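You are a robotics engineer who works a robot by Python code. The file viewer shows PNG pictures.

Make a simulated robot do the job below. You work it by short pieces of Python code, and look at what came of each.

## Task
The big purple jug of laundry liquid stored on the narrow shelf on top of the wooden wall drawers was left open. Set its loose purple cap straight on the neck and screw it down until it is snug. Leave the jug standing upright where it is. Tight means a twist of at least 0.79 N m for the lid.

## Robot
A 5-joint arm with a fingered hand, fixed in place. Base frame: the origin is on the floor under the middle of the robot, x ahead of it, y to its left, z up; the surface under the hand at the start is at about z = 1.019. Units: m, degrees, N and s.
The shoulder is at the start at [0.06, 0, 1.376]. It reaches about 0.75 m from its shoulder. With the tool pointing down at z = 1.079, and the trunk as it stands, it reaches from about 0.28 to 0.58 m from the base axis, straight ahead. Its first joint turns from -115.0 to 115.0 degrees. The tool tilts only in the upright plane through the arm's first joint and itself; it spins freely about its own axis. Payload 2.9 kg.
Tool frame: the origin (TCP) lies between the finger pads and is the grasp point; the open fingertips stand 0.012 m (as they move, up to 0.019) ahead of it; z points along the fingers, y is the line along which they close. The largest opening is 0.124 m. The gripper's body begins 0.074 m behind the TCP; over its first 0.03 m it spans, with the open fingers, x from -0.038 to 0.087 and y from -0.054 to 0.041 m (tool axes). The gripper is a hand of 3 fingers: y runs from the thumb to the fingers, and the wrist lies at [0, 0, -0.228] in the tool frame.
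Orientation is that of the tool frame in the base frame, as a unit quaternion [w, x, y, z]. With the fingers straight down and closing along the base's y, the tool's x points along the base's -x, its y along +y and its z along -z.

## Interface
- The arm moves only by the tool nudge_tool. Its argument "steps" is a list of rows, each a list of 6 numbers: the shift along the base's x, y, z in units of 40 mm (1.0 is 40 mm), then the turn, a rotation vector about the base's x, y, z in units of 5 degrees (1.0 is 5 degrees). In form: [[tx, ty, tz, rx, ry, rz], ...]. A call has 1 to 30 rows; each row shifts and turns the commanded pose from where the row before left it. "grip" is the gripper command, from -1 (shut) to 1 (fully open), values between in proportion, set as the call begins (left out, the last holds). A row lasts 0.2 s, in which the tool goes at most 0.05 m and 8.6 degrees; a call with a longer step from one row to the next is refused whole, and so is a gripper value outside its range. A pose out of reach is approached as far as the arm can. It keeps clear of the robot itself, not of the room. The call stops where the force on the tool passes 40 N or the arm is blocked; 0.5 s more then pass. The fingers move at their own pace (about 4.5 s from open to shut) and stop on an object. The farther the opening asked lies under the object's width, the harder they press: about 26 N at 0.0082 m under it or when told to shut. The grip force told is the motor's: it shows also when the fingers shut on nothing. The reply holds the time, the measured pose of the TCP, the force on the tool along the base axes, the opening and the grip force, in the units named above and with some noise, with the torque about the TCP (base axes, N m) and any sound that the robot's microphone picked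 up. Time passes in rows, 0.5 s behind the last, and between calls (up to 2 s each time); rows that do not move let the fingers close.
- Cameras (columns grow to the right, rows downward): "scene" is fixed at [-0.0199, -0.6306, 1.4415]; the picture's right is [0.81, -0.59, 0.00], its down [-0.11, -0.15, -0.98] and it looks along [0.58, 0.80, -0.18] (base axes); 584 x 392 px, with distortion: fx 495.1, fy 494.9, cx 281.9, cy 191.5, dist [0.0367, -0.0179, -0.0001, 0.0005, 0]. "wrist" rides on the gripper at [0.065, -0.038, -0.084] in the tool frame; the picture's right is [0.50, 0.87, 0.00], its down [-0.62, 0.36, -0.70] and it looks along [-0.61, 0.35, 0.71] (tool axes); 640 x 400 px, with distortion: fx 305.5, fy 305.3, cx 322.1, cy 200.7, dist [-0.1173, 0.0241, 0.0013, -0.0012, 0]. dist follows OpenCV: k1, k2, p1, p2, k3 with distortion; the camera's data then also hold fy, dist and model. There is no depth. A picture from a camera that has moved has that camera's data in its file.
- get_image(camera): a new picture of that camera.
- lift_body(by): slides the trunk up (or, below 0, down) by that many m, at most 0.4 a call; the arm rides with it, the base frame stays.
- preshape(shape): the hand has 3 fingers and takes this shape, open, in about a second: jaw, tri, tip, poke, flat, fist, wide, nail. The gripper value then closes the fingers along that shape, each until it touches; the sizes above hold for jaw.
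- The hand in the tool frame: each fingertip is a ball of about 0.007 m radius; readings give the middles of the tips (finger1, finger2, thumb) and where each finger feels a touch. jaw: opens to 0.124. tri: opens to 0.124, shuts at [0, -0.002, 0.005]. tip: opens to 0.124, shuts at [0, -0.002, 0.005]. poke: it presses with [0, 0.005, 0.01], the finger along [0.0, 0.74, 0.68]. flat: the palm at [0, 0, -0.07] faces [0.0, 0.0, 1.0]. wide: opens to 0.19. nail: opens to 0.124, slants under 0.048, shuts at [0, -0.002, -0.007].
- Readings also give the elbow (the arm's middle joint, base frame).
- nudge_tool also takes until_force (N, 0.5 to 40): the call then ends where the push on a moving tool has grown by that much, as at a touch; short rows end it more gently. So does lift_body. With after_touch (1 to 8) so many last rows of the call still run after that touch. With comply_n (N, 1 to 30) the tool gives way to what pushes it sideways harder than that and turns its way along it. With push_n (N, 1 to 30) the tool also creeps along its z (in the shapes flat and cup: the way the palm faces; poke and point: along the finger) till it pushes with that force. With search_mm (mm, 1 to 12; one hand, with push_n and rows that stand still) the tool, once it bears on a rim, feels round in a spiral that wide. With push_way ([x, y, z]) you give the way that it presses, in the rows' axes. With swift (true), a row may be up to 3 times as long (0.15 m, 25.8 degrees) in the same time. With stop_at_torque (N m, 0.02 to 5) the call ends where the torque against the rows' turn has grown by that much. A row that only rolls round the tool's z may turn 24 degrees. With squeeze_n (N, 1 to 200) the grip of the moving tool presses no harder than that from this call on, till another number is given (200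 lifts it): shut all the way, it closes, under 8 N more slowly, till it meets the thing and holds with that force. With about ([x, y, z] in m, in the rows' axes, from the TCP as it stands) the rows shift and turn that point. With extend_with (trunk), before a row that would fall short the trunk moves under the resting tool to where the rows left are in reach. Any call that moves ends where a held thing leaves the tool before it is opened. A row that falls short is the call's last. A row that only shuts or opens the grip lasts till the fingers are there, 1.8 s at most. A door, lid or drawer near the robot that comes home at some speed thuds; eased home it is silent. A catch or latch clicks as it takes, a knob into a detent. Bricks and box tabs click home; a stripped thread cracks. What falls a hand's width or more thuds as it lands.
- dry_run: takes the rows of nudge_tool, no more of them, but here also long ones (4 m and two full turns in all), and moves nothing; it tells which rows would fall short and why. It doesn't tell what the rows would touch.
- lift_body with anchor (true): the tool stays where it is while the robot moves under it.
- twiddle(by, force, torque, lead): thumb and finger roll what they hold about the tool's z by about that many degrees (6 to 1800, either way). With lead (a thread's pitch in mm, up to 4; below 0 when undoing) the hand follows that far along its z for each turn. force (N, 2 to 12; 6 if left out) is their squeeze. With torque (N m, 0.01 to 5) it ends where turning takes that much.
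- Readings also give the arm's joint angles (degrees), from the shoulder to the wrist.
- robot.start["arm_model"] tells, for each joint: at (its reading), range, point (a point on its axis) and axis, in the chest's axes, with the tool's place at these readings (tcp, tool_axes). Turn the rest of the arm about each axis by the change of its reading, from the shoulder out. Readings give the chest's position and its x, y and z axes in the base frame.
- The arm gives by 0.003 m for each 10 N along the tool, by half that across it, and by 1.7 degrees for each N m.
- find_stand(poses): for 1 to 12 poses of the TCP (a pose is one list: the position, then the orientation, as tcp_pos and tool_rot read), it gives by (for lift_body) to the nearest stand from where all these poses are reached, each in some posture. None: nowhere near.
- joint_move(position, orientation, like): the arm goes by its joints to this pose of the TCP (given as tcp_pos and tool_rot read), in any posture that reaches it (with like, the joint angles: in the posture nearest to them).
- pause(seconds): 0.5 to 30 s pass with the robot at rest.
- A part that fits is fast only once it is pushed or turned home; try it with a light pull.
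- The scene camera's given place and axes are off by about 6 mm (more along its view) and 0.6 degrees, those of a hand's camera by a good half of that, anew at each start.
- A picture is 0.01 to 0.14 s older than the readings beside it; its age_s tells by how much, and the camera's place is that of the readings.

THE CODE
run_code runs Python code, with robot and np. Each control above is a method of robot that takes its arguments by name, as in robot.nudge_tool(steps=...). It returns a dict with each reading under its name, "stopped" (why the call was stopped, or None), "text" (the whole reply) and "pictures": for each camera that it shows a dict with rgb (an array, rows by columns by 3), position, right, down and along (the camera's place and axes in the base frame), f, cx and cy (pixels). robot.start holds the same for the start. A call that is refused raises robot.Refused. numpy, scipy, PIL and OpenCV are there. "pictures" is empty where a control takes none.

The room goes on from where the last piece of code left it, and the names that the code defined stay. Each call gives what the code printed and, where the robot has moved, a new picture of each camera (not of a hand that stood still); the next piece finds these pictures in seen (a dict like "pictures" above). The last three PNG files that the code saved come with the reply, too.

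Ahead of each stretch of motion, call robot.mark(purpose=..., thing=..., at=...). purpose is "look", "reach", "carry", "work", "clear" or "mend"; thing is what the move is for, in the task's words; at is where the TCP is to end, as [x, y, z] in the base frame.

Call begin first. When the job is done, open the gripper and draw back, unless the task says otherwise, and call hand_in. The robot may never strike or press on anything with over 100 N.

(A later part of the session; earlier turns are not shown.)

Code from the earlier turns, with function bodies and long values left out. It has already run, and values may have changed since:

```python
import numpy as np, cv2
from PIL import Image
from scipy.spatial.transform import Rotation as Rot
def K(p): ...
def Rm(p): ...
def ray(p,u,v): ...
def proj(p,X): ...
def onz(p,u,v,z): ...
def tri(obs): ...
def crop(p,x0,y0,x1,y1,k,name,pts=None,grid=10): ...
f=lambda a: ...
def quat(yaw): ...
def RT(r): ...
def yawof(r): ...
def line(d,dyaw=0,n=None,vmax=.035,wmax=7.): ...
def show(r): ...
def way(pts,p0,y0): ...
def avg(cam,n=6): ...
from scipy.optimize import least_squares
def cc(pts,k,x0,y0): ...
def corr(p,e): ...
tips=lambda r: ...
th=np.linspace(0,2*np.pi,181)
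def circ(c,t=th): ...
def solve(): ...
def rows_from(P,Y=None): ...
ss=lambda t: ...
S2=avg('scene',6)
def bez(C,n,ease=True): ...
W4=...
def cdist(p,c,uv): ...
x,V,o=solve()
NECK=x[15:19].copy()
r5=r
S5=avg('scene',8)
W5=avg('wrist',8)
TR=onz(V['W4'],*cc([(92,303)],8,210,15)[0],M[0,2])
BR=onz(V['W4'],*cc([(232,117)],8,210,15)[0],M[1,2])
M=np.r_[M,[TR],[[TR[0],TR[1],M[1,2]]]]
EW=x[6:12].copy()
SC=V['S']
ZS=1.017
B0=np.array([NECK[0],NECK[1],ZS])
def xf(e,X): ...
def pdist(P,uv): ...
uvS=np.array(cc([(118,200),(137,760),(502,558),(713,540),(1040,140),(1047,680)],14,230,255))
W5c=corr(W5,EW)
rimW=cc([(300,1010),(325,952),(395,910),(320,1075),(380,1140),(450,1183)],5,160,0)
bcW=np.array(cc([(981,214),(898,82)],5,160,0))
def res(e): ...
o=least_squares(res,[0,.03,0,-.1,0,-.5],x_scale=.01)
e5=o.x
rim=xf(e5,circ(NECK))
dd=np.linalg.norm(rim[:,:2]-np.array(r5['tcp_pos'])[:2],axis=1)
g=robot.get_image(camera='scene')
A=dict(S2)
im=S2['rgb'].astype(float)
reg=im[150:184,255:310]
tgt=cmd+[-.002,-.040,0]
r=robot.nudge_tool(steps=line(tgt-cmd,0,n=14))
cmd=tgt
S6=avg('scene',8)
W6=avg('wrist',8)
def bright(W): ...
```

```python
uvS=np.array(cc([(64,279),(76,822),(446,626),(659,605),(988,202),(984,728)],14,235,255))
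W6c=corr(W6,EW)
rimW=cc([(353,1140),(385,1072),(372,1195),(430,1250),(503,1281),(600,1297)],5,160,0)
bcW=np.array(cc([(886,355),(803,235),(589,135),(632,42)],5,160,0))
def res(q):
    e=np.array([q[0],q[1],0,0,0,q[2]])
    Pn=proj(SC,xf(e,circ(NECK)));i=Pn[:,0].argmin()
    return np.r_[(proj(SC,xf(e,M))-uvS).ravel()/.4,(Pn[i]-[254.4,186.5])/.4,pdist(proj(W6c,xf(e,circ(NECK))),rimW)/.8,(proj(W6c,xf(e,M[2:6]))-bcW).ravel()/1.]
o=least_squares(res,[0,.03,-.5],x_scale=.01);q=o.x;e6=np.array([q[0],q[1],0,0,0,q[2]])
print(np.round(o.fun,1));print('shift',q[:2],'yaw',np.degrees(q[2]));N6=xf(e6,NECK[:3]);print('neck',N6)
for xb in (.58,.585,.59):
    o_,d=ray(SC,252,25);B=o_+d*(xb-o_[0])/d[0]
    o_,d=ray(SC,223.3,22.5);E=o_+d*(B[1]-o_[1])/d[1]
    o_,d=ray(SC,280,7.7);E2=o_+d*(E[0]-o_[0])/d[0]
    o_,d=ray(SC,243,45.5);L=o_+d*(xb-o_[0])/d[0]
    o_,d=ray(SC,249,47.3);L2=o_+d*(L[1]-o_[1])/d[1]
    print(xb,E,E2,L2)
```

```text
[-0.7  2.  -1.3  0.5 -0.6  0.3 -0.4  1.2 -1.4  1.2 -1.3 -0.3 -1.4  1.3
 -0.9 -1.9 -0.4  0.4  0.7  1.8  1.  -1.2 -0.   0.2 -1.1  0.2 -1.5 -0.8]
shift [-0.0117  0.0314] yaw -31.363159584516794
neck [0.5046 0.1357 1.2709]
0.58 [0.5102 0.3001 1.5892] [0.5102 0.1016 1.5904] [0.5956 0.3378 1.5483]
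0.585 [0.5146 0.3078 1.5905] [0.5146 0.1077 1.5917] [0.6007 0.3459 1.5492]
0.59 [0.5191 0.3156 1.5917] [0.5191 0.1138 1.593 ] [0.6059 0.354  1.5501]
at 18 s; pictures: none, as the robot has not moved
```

```python
def Rdown(yaw): return Rot.from_euler('z',yaw,degrees=True)*Rot.from_quat([0,1,0,0])
def pose(Cb,al,yaw):
    ph=np.arctan2(Cb[1]-.001,Cb[0]-.06)
    R=Rot.from_rotvec(-np.radians(al)*np.array([-np.sin(ph),np.cos(ph),0]))*Rdown(yaw)
    return np.array(Cb)-R.apply([0,0,.023]),R
def prows(ps): return [[*map(float,(b[0]-a[0])/.04),*map(float,np.degrees((b[1]*a[1].inv()).as_rotvec())/5)] for a,b in zip(ps[:-1],ps[1:])]
def railgap(p):
    w=p[0]+p[1].apply([0,0,-.228]);ph=np.arctan2(w[1],w[0]-.06)
    dx=max(0,abs(.515-w[0])-.03*abs(np.sin(ph)));return np.hypot(dx,1.592-w[2])-.0385
CX,CY=N6[0]+.0008,N6[1]+.0005
n=14;t=np.linspace(0,1,n+1);ps=[]
for k in t:
    Cb=[cmd[0]+(CX-cmd[0])*ss(k/.4),cmd[1]+(CY-cmd[1])*ss((k-.33)/.67),1.275+(1.324-1.275)*ss(k/.48)]
    ps.append(pose(Cb,10*ss(k/.42),90+6*ss((k-.33)/.67)))
print(np.round([railgap(p) for p in ps],3));print(ps[0][0],cmd)
rows=prows(ps);d=robot.dry_run(steps=rows)['text'];print(d)
if d.startswith('every row'):
    robot.mark(purpose='carry',thing='purple cap',at=[CX,CY,1.29])
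    r=robot.nudge_tool(steps=rows,until_force=2);show(r);r7=r;pc=ps[-1];print(pc[0])
    S7=avg('scene',8);W7=avg('wrist',8)
    capb=lambda r,h=.0225,rad=.0288:np.array(r['tcp_pos'])+RT(r).apply(circ([0,0,h,rad],th[::4]))
    crop(S7,225,130,315,210,12,'a.png',pts=proj(SC,np.r_[capb(r),xf(e6,circ(NECK,th[::4]))]))
    crop(bright(W7),220,0,420,130,6,'b.png',pts=proj(corr(W7,EW),xf(e6,circ(NECK,th[::2]))),grid=20)
```

```text
[0.028 0.025 0.018 0.013 0.013 0.015 0.015 0.013 0.013 0.012 0.011 0.01
 0.009 0.009 0.009]
[0.515  0.0652 1.298 ] [0.515  0.0652 1.298 ]
every row is in reach
fingertips at the last pose, as now bent (base frame): [[0.488, 0.105, 1.34], [0.482, 0.161, 1.342], [0.532, 0.138, 1.349]]
t: 23.3
tcp_pos: [0.4996, 0.1334, 1.3471]
tool_rot: [-0.073, 0.741, -0.666, 0.046]
contact_force: [0.3, 1.0, 0.3]
moment: [0.0, 0.01, -0.05]
opening: 0.0515
gripper_force: 26.6
shape: jaw
fingertips: [[0.0284, 0.0161, 0.0043], [-0.0288, 0.0168, 0.0038], [0.0001, -0.0316, 0.0044]]
touch: [[0.0248, 0.0139, 0.0035], [-0.0247, 0.0138, 0.0039], [-0.001, -0.0282, 0.0034]]
joint angles: [-16.7, 34.0, 0.0, 71.5, 0.0, 64.5, -169.4]
elbow: [0.2458, 0.0517, 1.6021]
joints allow a turn about the tool's z of: [340.0, 0.0]
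trunk travel left (down, up): [-0.917, 0.073]
chest position: [-0.0005, 0.0013, 1.3764]
chest axes: [[1.0, 0.0, -0.0008], [0.0, 1.0, -0.0016], [0.0008, 0.0016, 1.0]]
stopped None yaw 96.2 z axis [ 0.1654  0.0469 -0.9851]
[0.5016 0.135  1.3467]
at 23 s; pictures: scene, wrist, a.png, b.png
```

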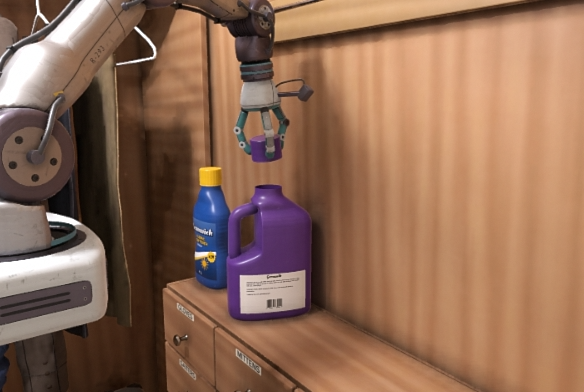

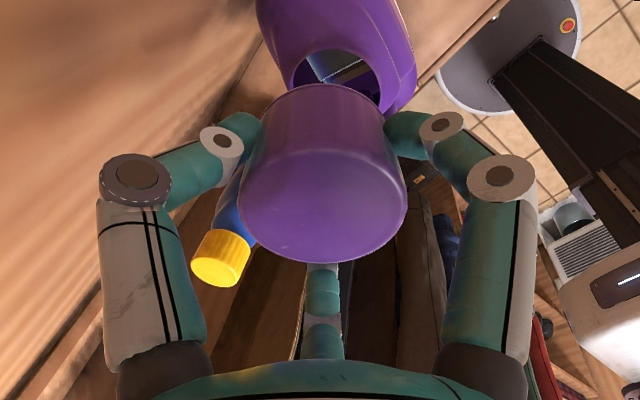

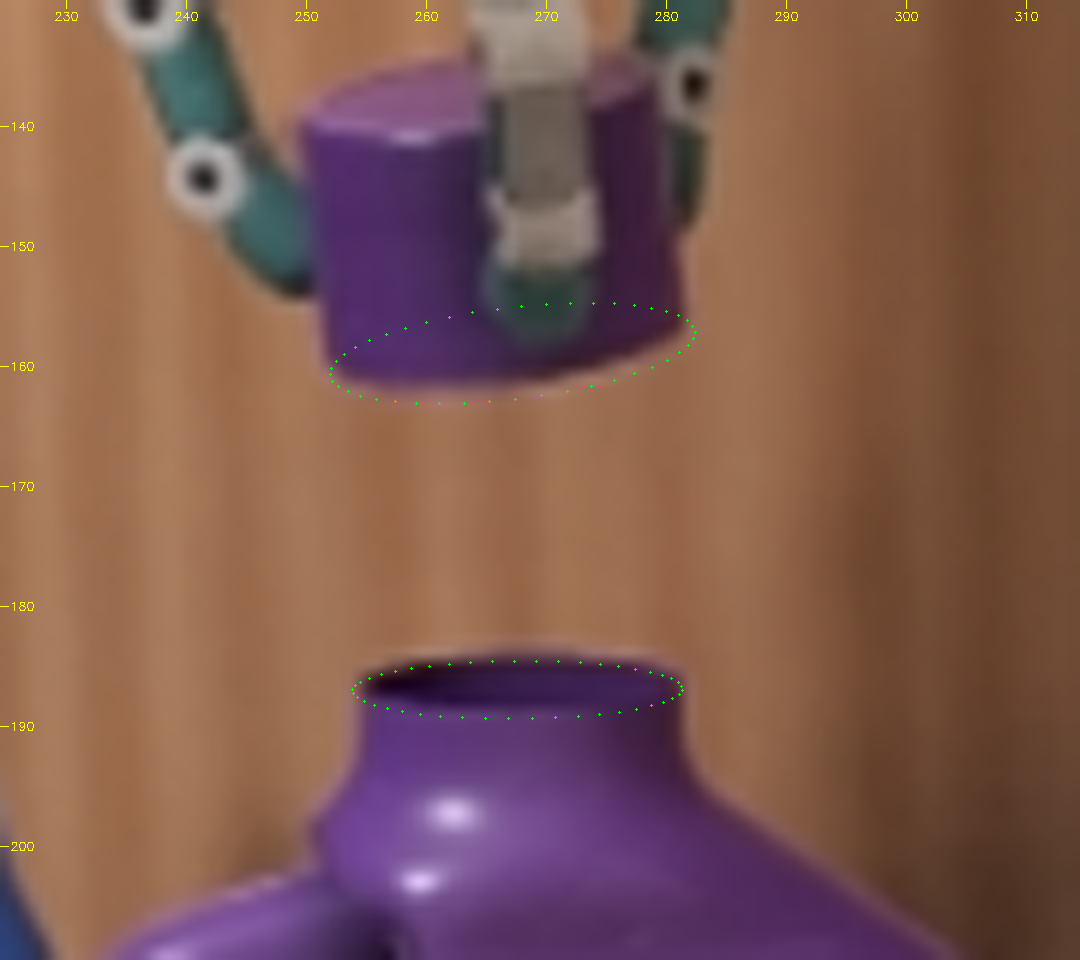

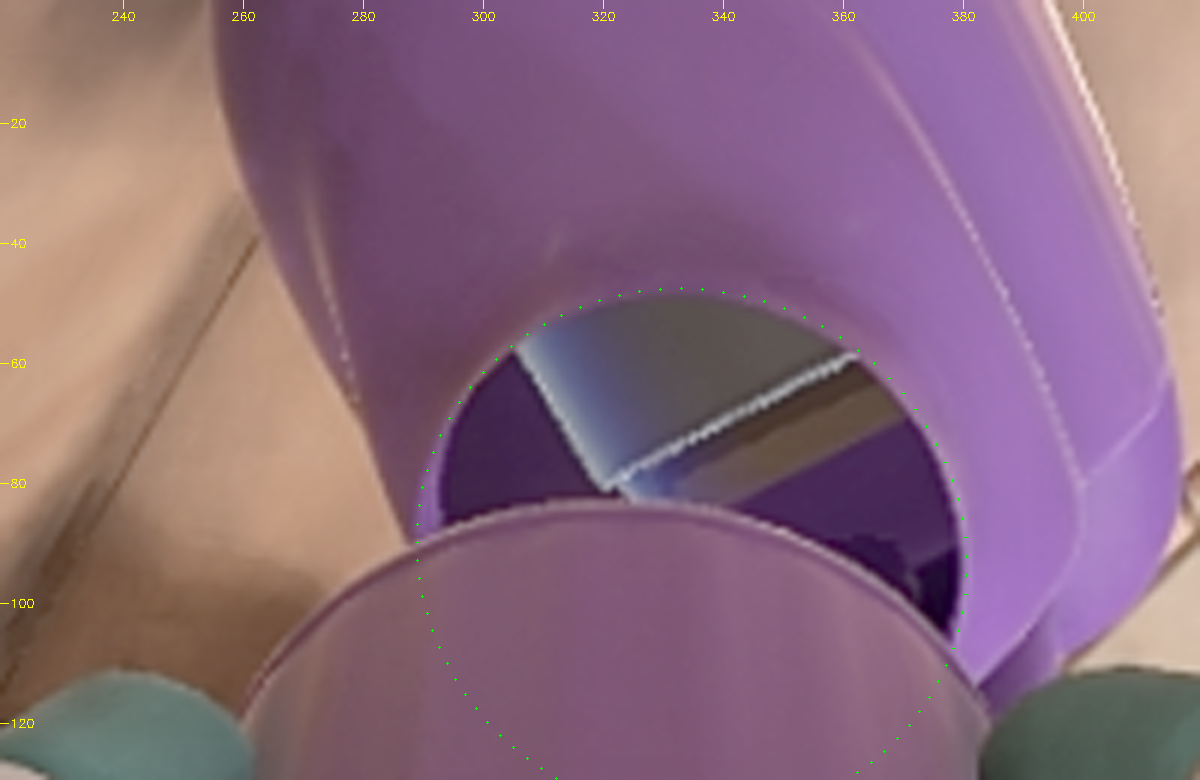

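```python
CX+=.0012;CY+=.0003
zs=np.r_[1.320,1.316,np.arange(1.313,1.2935,-.002),np.arange(1.292,1.254,-.003)]
ps=[pc]+[pose([CX,CY,z],np.interp(z,[1.295,1.300,1.308,1.324],[0,3.2,6.2,10]),96) for z in zs]
print(len(zs),np.round([railgap(p) for p in ps],3))
robot.mark(purpose='carry',thing='purple cap',at=[CX,CY,1.29])
r=robot.nudge_tool(steps=prows(ps),until_force=2.5);show(r);r8=r
print('cap bottom',np.array(r['tcp_pos'])+RT(r).apply([0,0,.023]))
S8=avg('scene',8);W8=avg('wrist',4)
crop(S8,225,130,315,210,12,'a.png',pts=proj(SC,np.r_[capb(r),xf(e6,circ(NECK,th[::4]))]))
```

```text
25 [0.009 0.006 0.005 0.004 0.004 0.004 0.004 0.004 0.004 0.005 0.005 0.006
 0.008 0.011 0.014 0.016 0.019 0.022 0.025 0.028 0.031 0.034 0.037 0.04
 0.043 0.046]
t: 28.6
tcp_pos: [0.5059, 0.1355, 1.2899]
tool_rot: [0.0, 0.743, -0.669, 0.002]
contact_force: [-1.1, -1.4, 0.4]
moment: [-0.01, -0.01, 0.0]
opening: 0.0515
gripper_force: 26.4
shape: jaw
fingertips: [[0.0284, 0.0161, 0.0043], [-0.0288, 0.0168, 0.0038], [-0.0002, -0.0313, 0.0053]]
touch: [[0.026, 0.0139, 0.0037], [-0.0249, 0.0142, 0.0038], [-0.0006, -0.0283, 0.0048]]
joint angles: [-16.8, 47.2, 0.0, 59.6, 0.0, 73.2, -169.2]
elbow: [0.2895, 0.07, 1.5524]
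joints allow a turn about the tool's z of: [340.0, 0.0]
the wrist leant on something, up to 11 N
trunk travel left (down, up): [-0.917, 0.073]
chest position: [0.0016, 0.0021, 1.3769]
chest axes: [[1.0, -0.0001, -0.0007], [0.0001, 1.0, -0.0013], [0.0007, 0.0013, 1.0]]
stopped in row 24: the force on the tool changed by as much as was asked; the commanded pose now lies on the row's line, as far along as the tool got
stopped stopped in row 24: the force on the tool changed by as much as was asked; the commanded pose now lies on the row's line, as far along as the tool got yaw 96.0 z axis [ 0.003  -0.0027 -1.    ]
cap bottom [0.506  0.1354 1.2669]
at 29 s; pictures: scene, wrist, a.png
```

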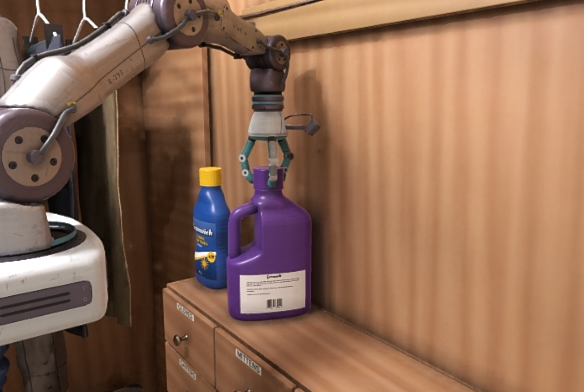

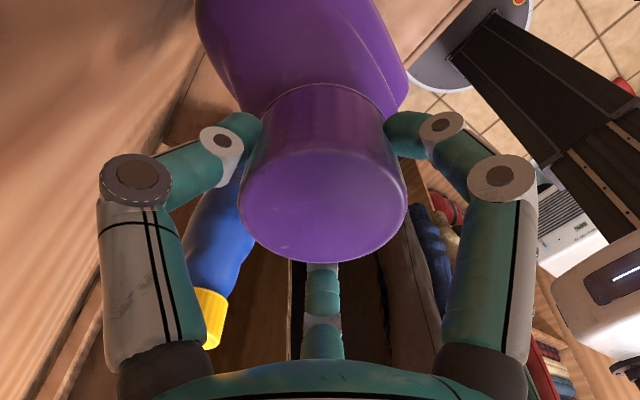

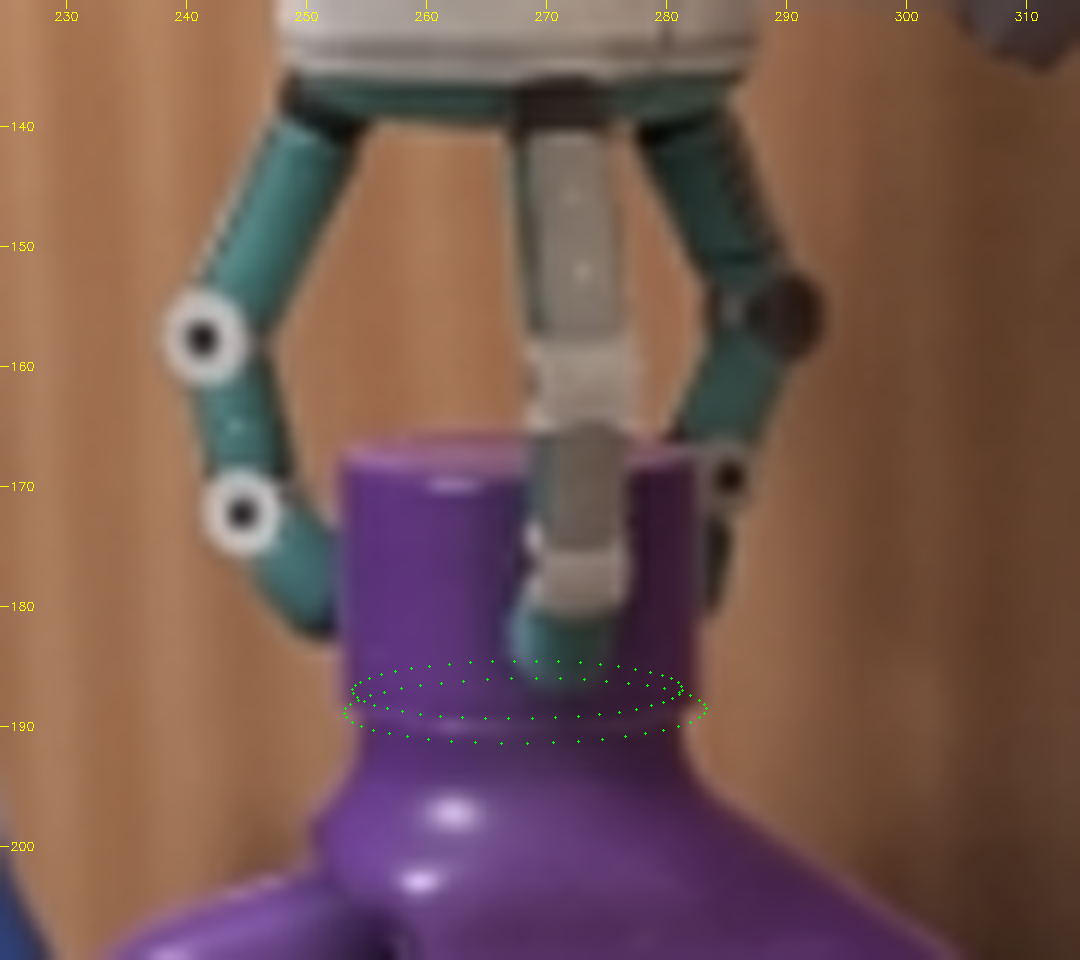

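```python
robot.mark(purpose='work',thing='purple cap',at=[.505,.1355,1.287])
rows=[[0,0,0,0,0,-a/5] for a in [4,8]+[11]*21+[9,6,2]]
print(robot.dry_run(steps=rows)['text'])
r=robot.nudge_tool(steps=rows,push_n=5,stop_at_torque=.3);show(r);r9=r
S9=avg('scene',8);W9=avg('wrist',4)
crop(S9,205,140,335,335,6,'a.png',pts=proj(SC,np.r_[xf(e6,M),xf(e6,circ(NECK,th[::4]))]))
```

```text
every row is in reach
fingertips at the last pose, as now bent (base frame): [[0.537, 0.128, 1.286], [0.483, 0.113, 1.286], [0.497, 0.166, 1.285]]
t: 34.6
tcp_pos: [0.5045, 0.1362, 1.2868]
tool_rot: [0.001, 0.988, 0.156, -0.002]
contact_force: [0.1, -0.3, 1.5]
moment: [0.06, 0.03, 0.11]
opening: 0.0515
gripper_force: 26.0
shape: jaw
fingertips: [[0.0284, 0.0161, 0.0043], [-0.0288, 0.0168, 0.0038], [-0.0002, -0.0313, 0.0053]]
touch: [[0.0249, 0.0139, 0.0047], [-0.0255, 0.0142, 0.004], [-0.0008, -0.0285, 0.0045]]
joint angles: [-16.9, 47.6, 0.0, 59.7, 0.0, 72.9, 89.0]
elbow: [0.2897, 0.0682, 1.5506]
joints allow a turn about the tool's z of: [80.0, -260.0]
trunk travel left (down, up): [-0.918, 0.072]
chest position: [0.0016, 0.0021, 1.3769]
chest axes: [[1.0, -0.0001, -0.0006], [0.0001, 1.0, -0.0013], [0.0006, 0.0013, 1.0]]
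stopped in row 26: the torque grew by the amount asked; the commanded pose is now the measured one
stopped stopped in row 26: the torque grew by the amount asked; the commanded pose is now the measured one yaw -162.1 z axis [-0.0036 -0.0026 -1.    ]
at 35 s; pictures: scene, wrist, a.png
```

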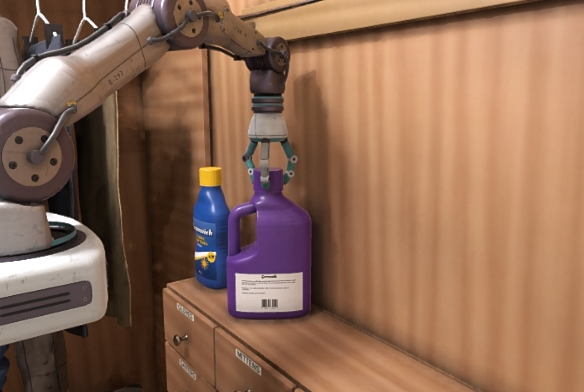

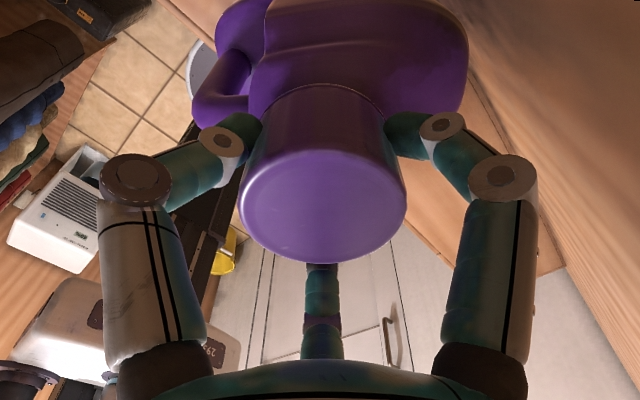

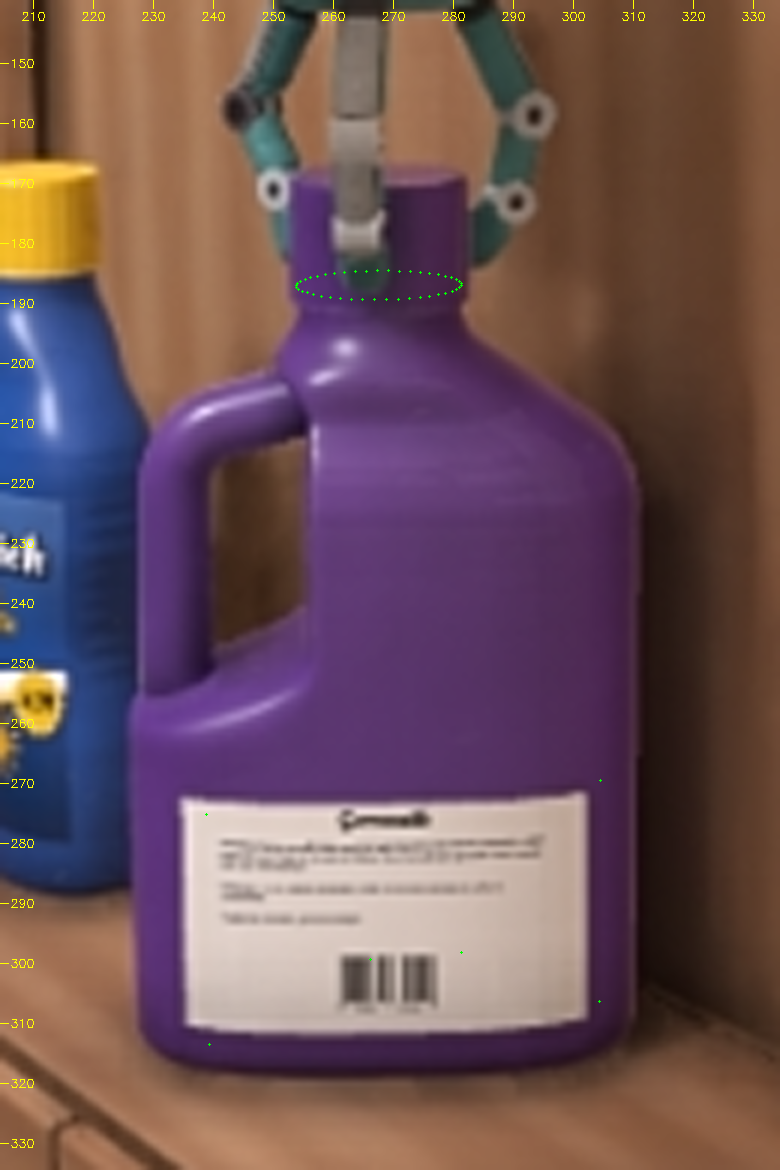

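```python
def jugfit(uv,idx,r=None,y0=0):
    def res(q):
        e=np.array([q[0],q[1],0,0,0,q[2]]);R=(proj(SC,xf(e,M[idx]))-np.array(uv)-[-.3,.3]).ravel()/.4
        if r is not None: R=np.r_[R,(NECK[:2]+q[:2]-np.array(r['tcp_pos'])[:2])/.001]
        return R
    o=least_squares(res,[0,0,np.radians(y0)],x_scale=.01);print('shift',o.x[:2],'yaw',round(np.degrees(o.x[2]),1),np.round(o.fun,1));return o.x
q9=jugfit(cc([(180,797),(186,1024),(340,955),(437,955),(587,791),(586,1018)],6,205,140),[0,1,2,3,4,5],r9,-40)
robot.mark(purpose='mend',thing='purple jug',at=[.516,.104,1.29])
r=robot.nudge_tool(steps=[[0,0,k/40,0,0,0] for k in (3,4,3,1)]+[[0]*6]*2);show(r);r10=r
cmd=np.array(r9['tcp_pos'])+[0,0,.011]
S10=avg('scene',8)
crop(S10,205,140,335,335,6,'a.png',pts=proj(SC,xf([q9[0],q9[1],0,0,0,q9[2]],M)))
```

```text
shift [-0.0109  0.0315] yaw -43.2 [ 0.5  0.7 -0.5  0.3  0.5 -0.2 -0.5  0.1 -0.4  0.5 -0.4 -0.6  0.9 -0.4]
t: 36.3
tcp_pos: [0.5066, 0.1369, 1.2917]
tool_rot: [0.001, 0.988, 0.154, -0.003]
contact_force: [0.9, -0.2, -16.1]
mean force: [0.12, -0.01, -17.34]
moment: [0.01, -0.01, -0.02]
opening: 0.0513
gripper_force: 26.1
shape: jaw
fingertips: [[0.0284, 0.0161, 0.0043], [-0.0288, 0.0168, 0.0038], [-0.0002, -0.0313, 0.0053]]
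touch: [[0.0252, 0.0143, 0.0042], [-0.0248, 0.014, 0.0036], [0.0008, -0.0274, 0.0051]]
joint angles: [-16.9, 46.7, 0.0, 59.7, 0.0, 73.6, 89.2]
elbow: [0.284, 0.0693, 1.5539]
joints allow a turn about the tool's z of: [80.0, -260.0]
trunk travel left (down, up): [-0.918, 0.072]
chest position: [0.0048, 0.0035, 1.3762]
chest axes: [[1.0, 0.0, -0.0031], [0.0, 1.0, -0.0022], [0.0031, 0.0022, 1.0]]
stopped None yaw -162.3 z axis [-0.0056 -0.0029 -1.    ]
at 36 s; pictures: scene, wrist, a.png
```

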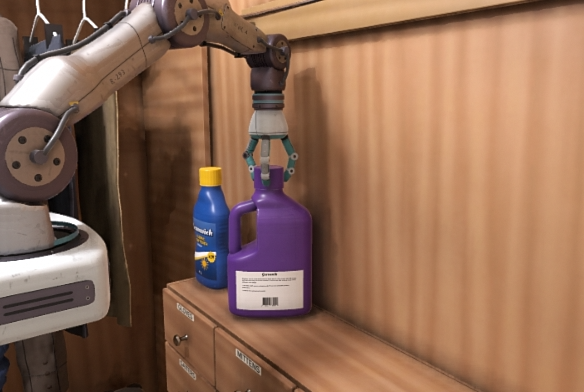

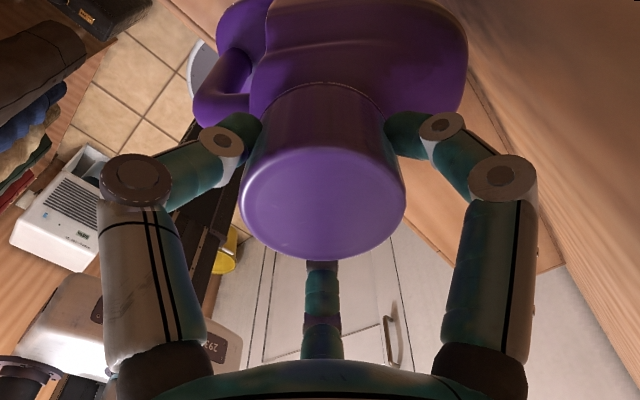

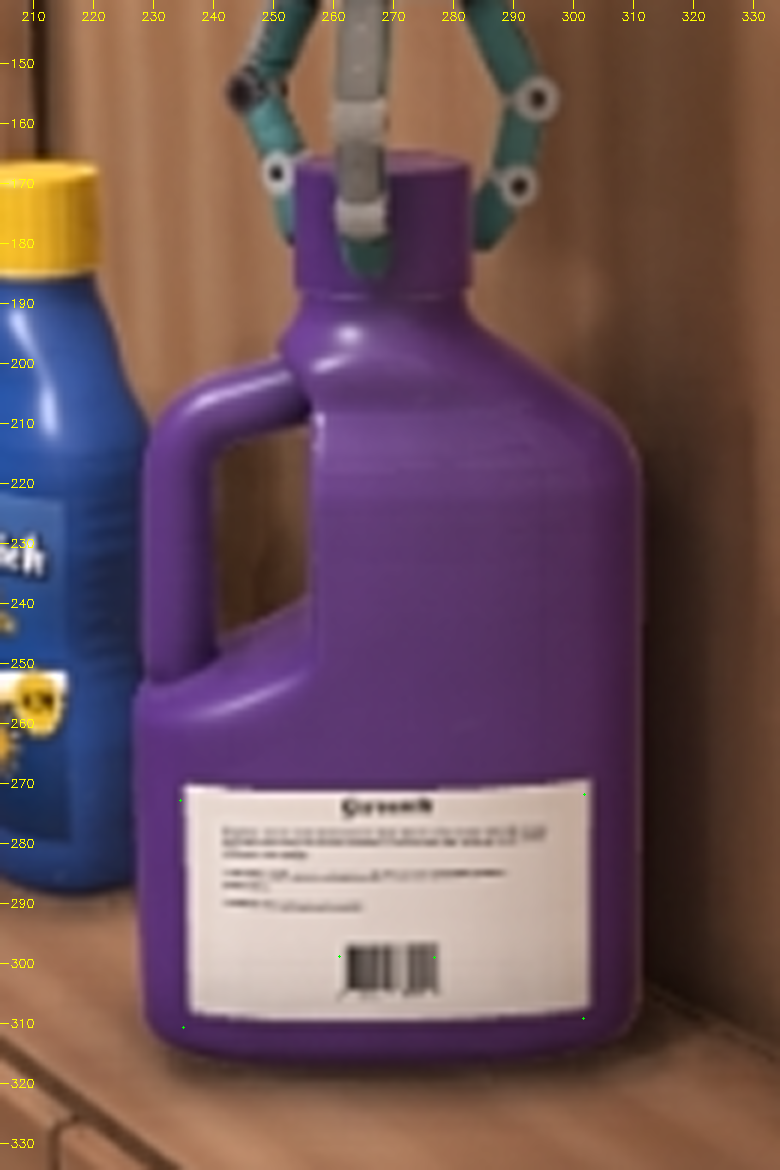

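```python
robot.mark(purpose='mend',thing='purple jug',at=[.52,.104,1.292])
n=16;t=np.linspace(0,1,n+1)
P=np.c_[cmd[0]-.003*ss(t/.3)+(.516-cmd[0]+.003)*ss((t-.68)/.32),cmd[1]+(.103-cmd[1])*ss(t),np.full(n+1,cmd[2])]
rows=rows_from(P,80*ss(t));print(max(abs(q[5]) for q in rows)*5)
r=robot.nudge_tool(steps=rows);show(r);r11=r;cmd=P[-1]
S11=avg('scene',8);W11=avg('wrist',4)
T=np.array(r['tcp_pos']);e11=[T[0]-NECK[0],T[1]-NECK[1],.0045,0,0,np.radians(36.8)]
def outline(z):
    c,s_=np.cos(th),np.sin(th);L=np.c_[.0825*np.sign(c)*abs(c)**(2/3),.0476*np.sign(s_)*abs(s_)**(2/3),0*c]
    return Rot.from_euler('z',9.4,degrees=True).apply(L)+[NECK[0],NECK[1],z]
print('far corner x',xf(e11,outline(1.1))[:,0].max())
crop(S11,215,140,345,340,6,'a.png',pts=proj(SC,np.r_[xf(e11,M),xf(e11,outline(1.025))[::3]]))
```

```text
7.4609375
t: 40.4
tcp_pos: [0.5176, 0.1043, 1.2975]
tool_rot: [-0.001, 0.658, 0.753, -0.002]
contact_force: [0.4, -0.6, -16.8]
moment: [0.01, 0.0, 0.0]
opening: 0.0512
gripper_force: 26.2
shape: jaw
fingertips: [[0.0284, 0.0161, 0.0043], [-0.0282, 0.0156, 0.0052], [-0.0002, -0.0313, 0.0053]]
touch: [[0.0248, 0.0138, 0.0038], [-0.0252, 0.0145, 0.0051], [-0.0003, -0.0282, 0.0051]]
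joint angles: [-12.7, 47.4, 0.0, 57.2, 0.0, 75.6, 5.0]
elbow: [0.2921, 0.0502, 1.5503]
joints allow a turn about the tool's z of: [160.0, -170.0]
trunk travel left (down, up): [-0.918, 0.072]
chest position: [0.0049, 0.0031, 1.3762]
chest axes: [[1.0, 0.0, -0.0032], [0.0, 1.0, -0.0019], [0.0032, 0.0019, 1.0]]
stopped None yaw -82.3 z axis [-0.0041 -0.0017 -1.    ]
far corner x 0.5913113935919093
at 40 s; pictures: scene, wrist, a.png
```

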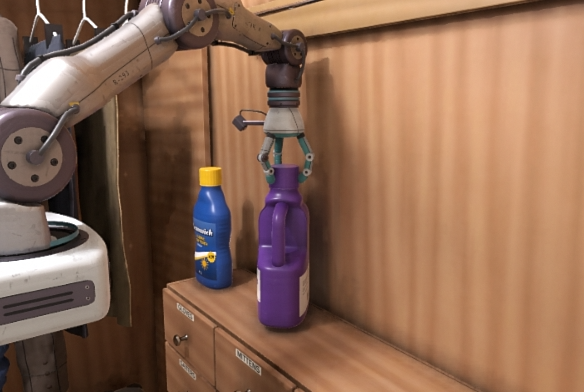

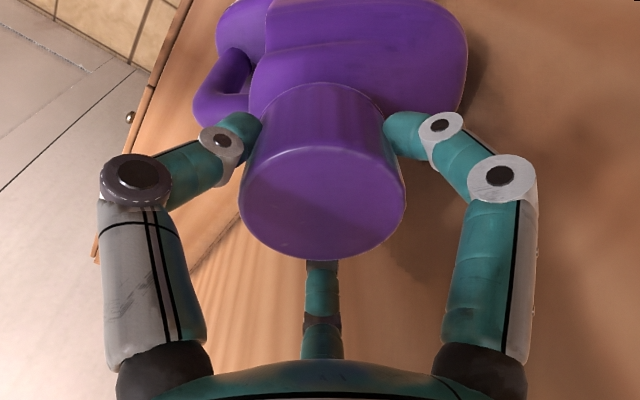

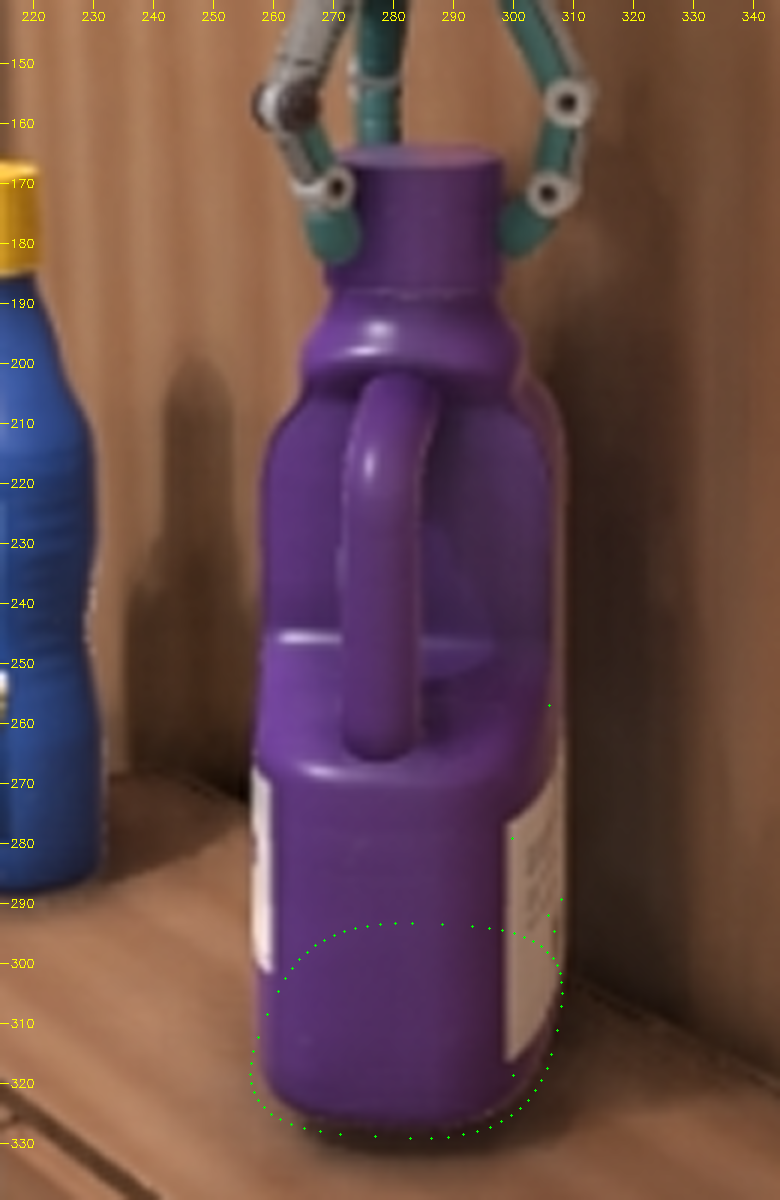

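```python
robot.mark(purpose='carry',thing='purple jug',at=[.527,.104,1.287])
rows=[[dx/40,0,dz/40,0,0,0] for dx,dz in [(2,-2),(2,-2),(2,-1)]+[(1.2,0)]*10]
r=robot.nudge_tool(steps=rows,until_force=1.5);show(r);r12=r
S12=avg('scene',8);W12=avg('wrist',4)
T=np.array(r['tcp_pos']);e11=[T[0]-NECK[0],T[1]-NECK[1],T[2]-1.2875,0,0,np.radians(36.8)]
print('far corner x',xf(e11,outline(1.1))[:,0].max())
crop(S12,215,140,345,340,6,'a.png',pts=proj(SC,np.r_[xf(e11,M),xf(e11,outline(1.025))[::3]]))
```

```text
t: 42.9
tcp_pos: [0.5294, 0.1034, 1.2919]
tool_rot: [-0.001, 0.658, 0.753, -0.004]
contact_force: [-1.0, -0.2, -17.4]
moment: [-0.01, 0.09, 0.04]
opening: 0.0512
gripper_force: 25.7
shape: jaw
fingertips: [[0.0284, 0.0161, 0.0043], [-0.0282, 0.0156, 0.0052], [-0.0002, -0.0313, 0.0053]]
touch: [[0.0253, 0.0145, 0.0042], [-0.0244, 0.0143, 0.0048], [0.0004, -0.028, 0.0052]]
joint angles: [-12.3, 51.2, 0.0, 50.4, 0.0, 78.7, 4.5]
elbow: [0.3042, 0.0542, 1.5356]
joints allow a turn about the tool's z of: [160.0, -170.0]
trunk travel left (down, up): [-0.917, 0.073]
chest position: [0.0045, 0.0032, 1.3762]
chest axes: [[1.0, 0.0, -0.0029], [0.0, 1.0, -0.002], [0.0029, 0.002, 1.0]]
stopped in row 10: the force on the tool changed by as much as was asked; the commanded pose now lies on the row's line, as far along as the tool got
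stopped stopped in row 10: the force on the tool changed by as much as was asked; the commanded pose now lies on the row's line, as far along as the tool got yaw -82.3 z axis [-0.0068 -0.0047 -1.    ]
far corner x 0.6031113935919094
at 43 s; pictures: scene, wrist, a.png
```

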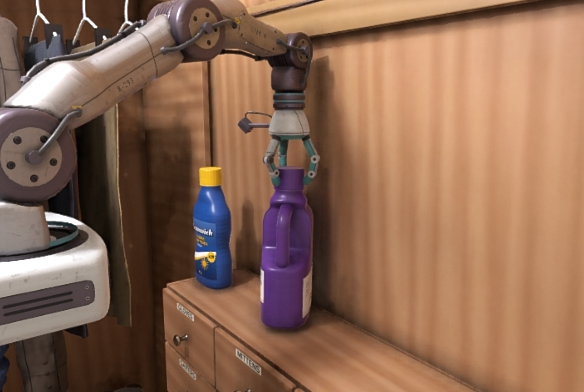

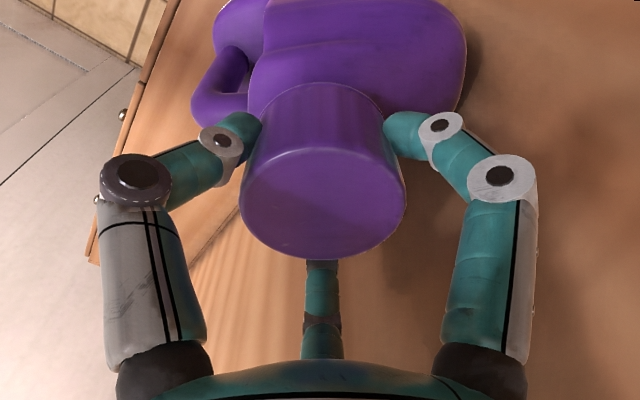

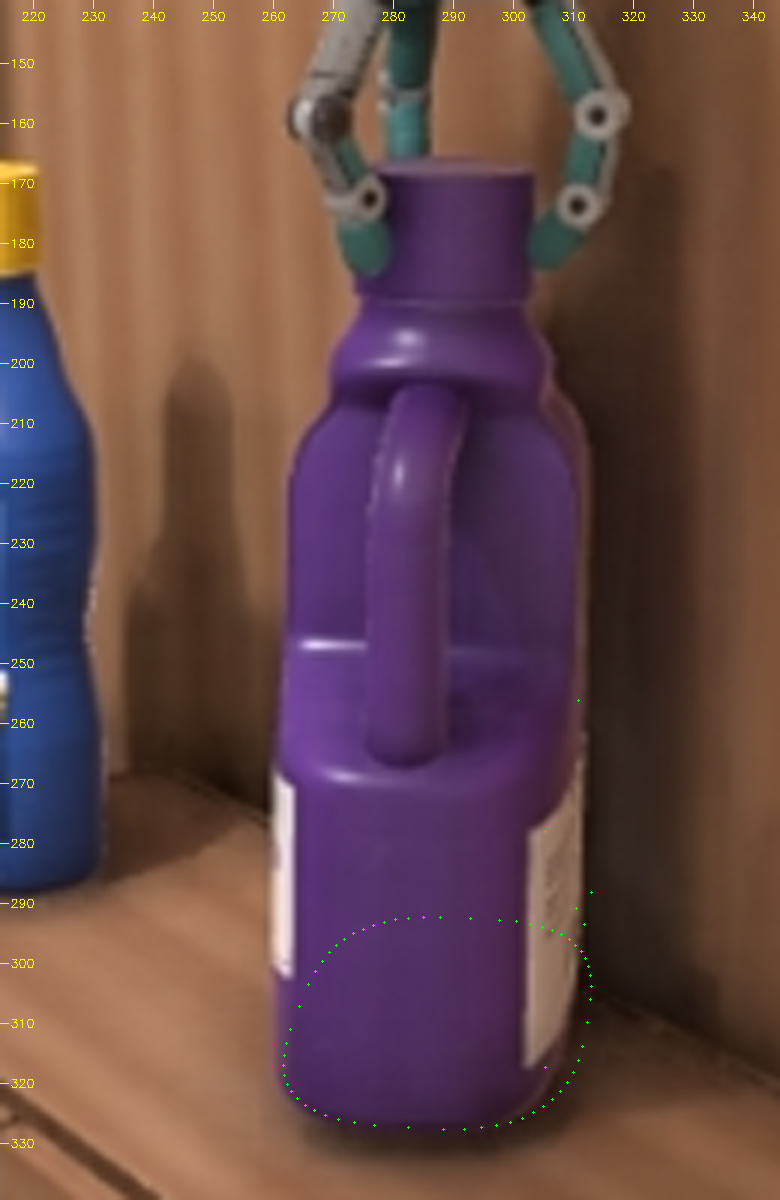

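```python
rows=[[dx/40,0,dz/40,0,0,0] for dx,dz in [(-1,-2.5),(-.7,-2.5),(0,-2),(0,-1.5)]]
r=robot.nudge_tool(steps=rows);show(r);r13=r
S13=avg('scene',6);W13=avg('wrist',4)
robot.mark(purpose='work',thing='purple cap',at=r['tcp_pos'])
rows=[[0]*6]*3+[[0,0,0,0,0,-.4]]*22
r=robot.nudge_tool(steps=rows,push_n=20,stop_at_torque=.95);show(r);r14=r
S14=avg('scene',8);W14=avg('wrist',4)
Image.fromarray(cv2.resize(np.hstack([S13['rgb'][140:340,235:335],S14['rgb'][140:340,235:335]]),None,fx=6,fy=6,interpolation=cv2.INTER_CUBIC)).save('a.png')
Image.fromarray(cv2.resize(np.hstack([bright(W13)['rgb'][0:280,170:490],bright(W14)['rgb'][0:280,170:490]]),None,fx=3,fy=3,interpolation=cv2.INTER_CUBIC)).save('b.png')
```

```text
t: 44.0
tcp_pos: [0.5265, 0.1039, 1.2874]
tool_rot: [0.0, 0.658, 0.753, -0.002]
contact_force: [-1.5, 0.5, -6.2]
moment: [0.0, 0.03, 0.01]
opening: 0.0512
gripper_force: 26.2
shape: jaw
fingertips: [[0.0284, 0.0161, 0.0043], [-0.0282, 0.0156, 0.0052], [-0.0002, -0.0313, 0.0053]]
touch: [[0.0253, 0.0146, 0.0044], [-0.0248, 0.0137, 0.005], [0.0002, -0.028, 0.0048]]
joint angles: [-12.3, 50.6, 0.0, 53.1, 0.0, 76.4, 4.6]
elbow: [0.3059, 0.0515, 1.5384]
joints allow a turn about the tool's z of: [160.0, -170.0]
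trunk travel left (down, up): [-0.917, 0.073]
chest position: [0.0017, 0.0023, 1.3761]
chest axes: [[1.0, 0.0001, -0.0015], [-0.0001, 1.0, -0.002], [0.0015, 0.002, 1.0]]
stopped None yaw -82.3 z axis [-0.0026 -0.003  -1.    ]
t: 51.9
tcp_pos: [0.5179, 0.1044, 1.2849]
tool_rot: [0.0, 0.887, 0.463, -0.003]
contact_force: [-13.1, 7.2, 2.3]
moment: [0.09, 0.15, 0.71]
opening: 0.0517
gripper_force: 26.1
shape: jaw
fingertips: [[0.027, 0.0153, 0.0036], [-0.0282, 0.0156, 0.0052], [0.0001, -0.0331, 0.0044]]
touch: [[0.0239, 0.0135, 0.0039], [-0.0247, 0.0139, 0.005], [0.0001, -0.0292, 0.0052]]
joint angles: [-12.3, 50.8, 0.0, 53.4, 0.0, 76.3, 47.2]
elbow: [0.3057, 0.0518, 1.5339]
joints allow a turn about the tool's z of: [120.0, -220.0]
trunk travel left (down, up): [-0.917, 0.073]
chest position: [-0.0044, 0.0052, 1.3755]
chest axes: [[1.0, 0.0001, 0.0032], [-0.0001, 1.0, -0.0033], [-0.0032, 0.0033, 1.0]]
stopped None yaw -124.9 z axis [-0.0053 -0.0028 -1.    ]
at 52 s; pictures: scene, wrist, a.png, b.png
```

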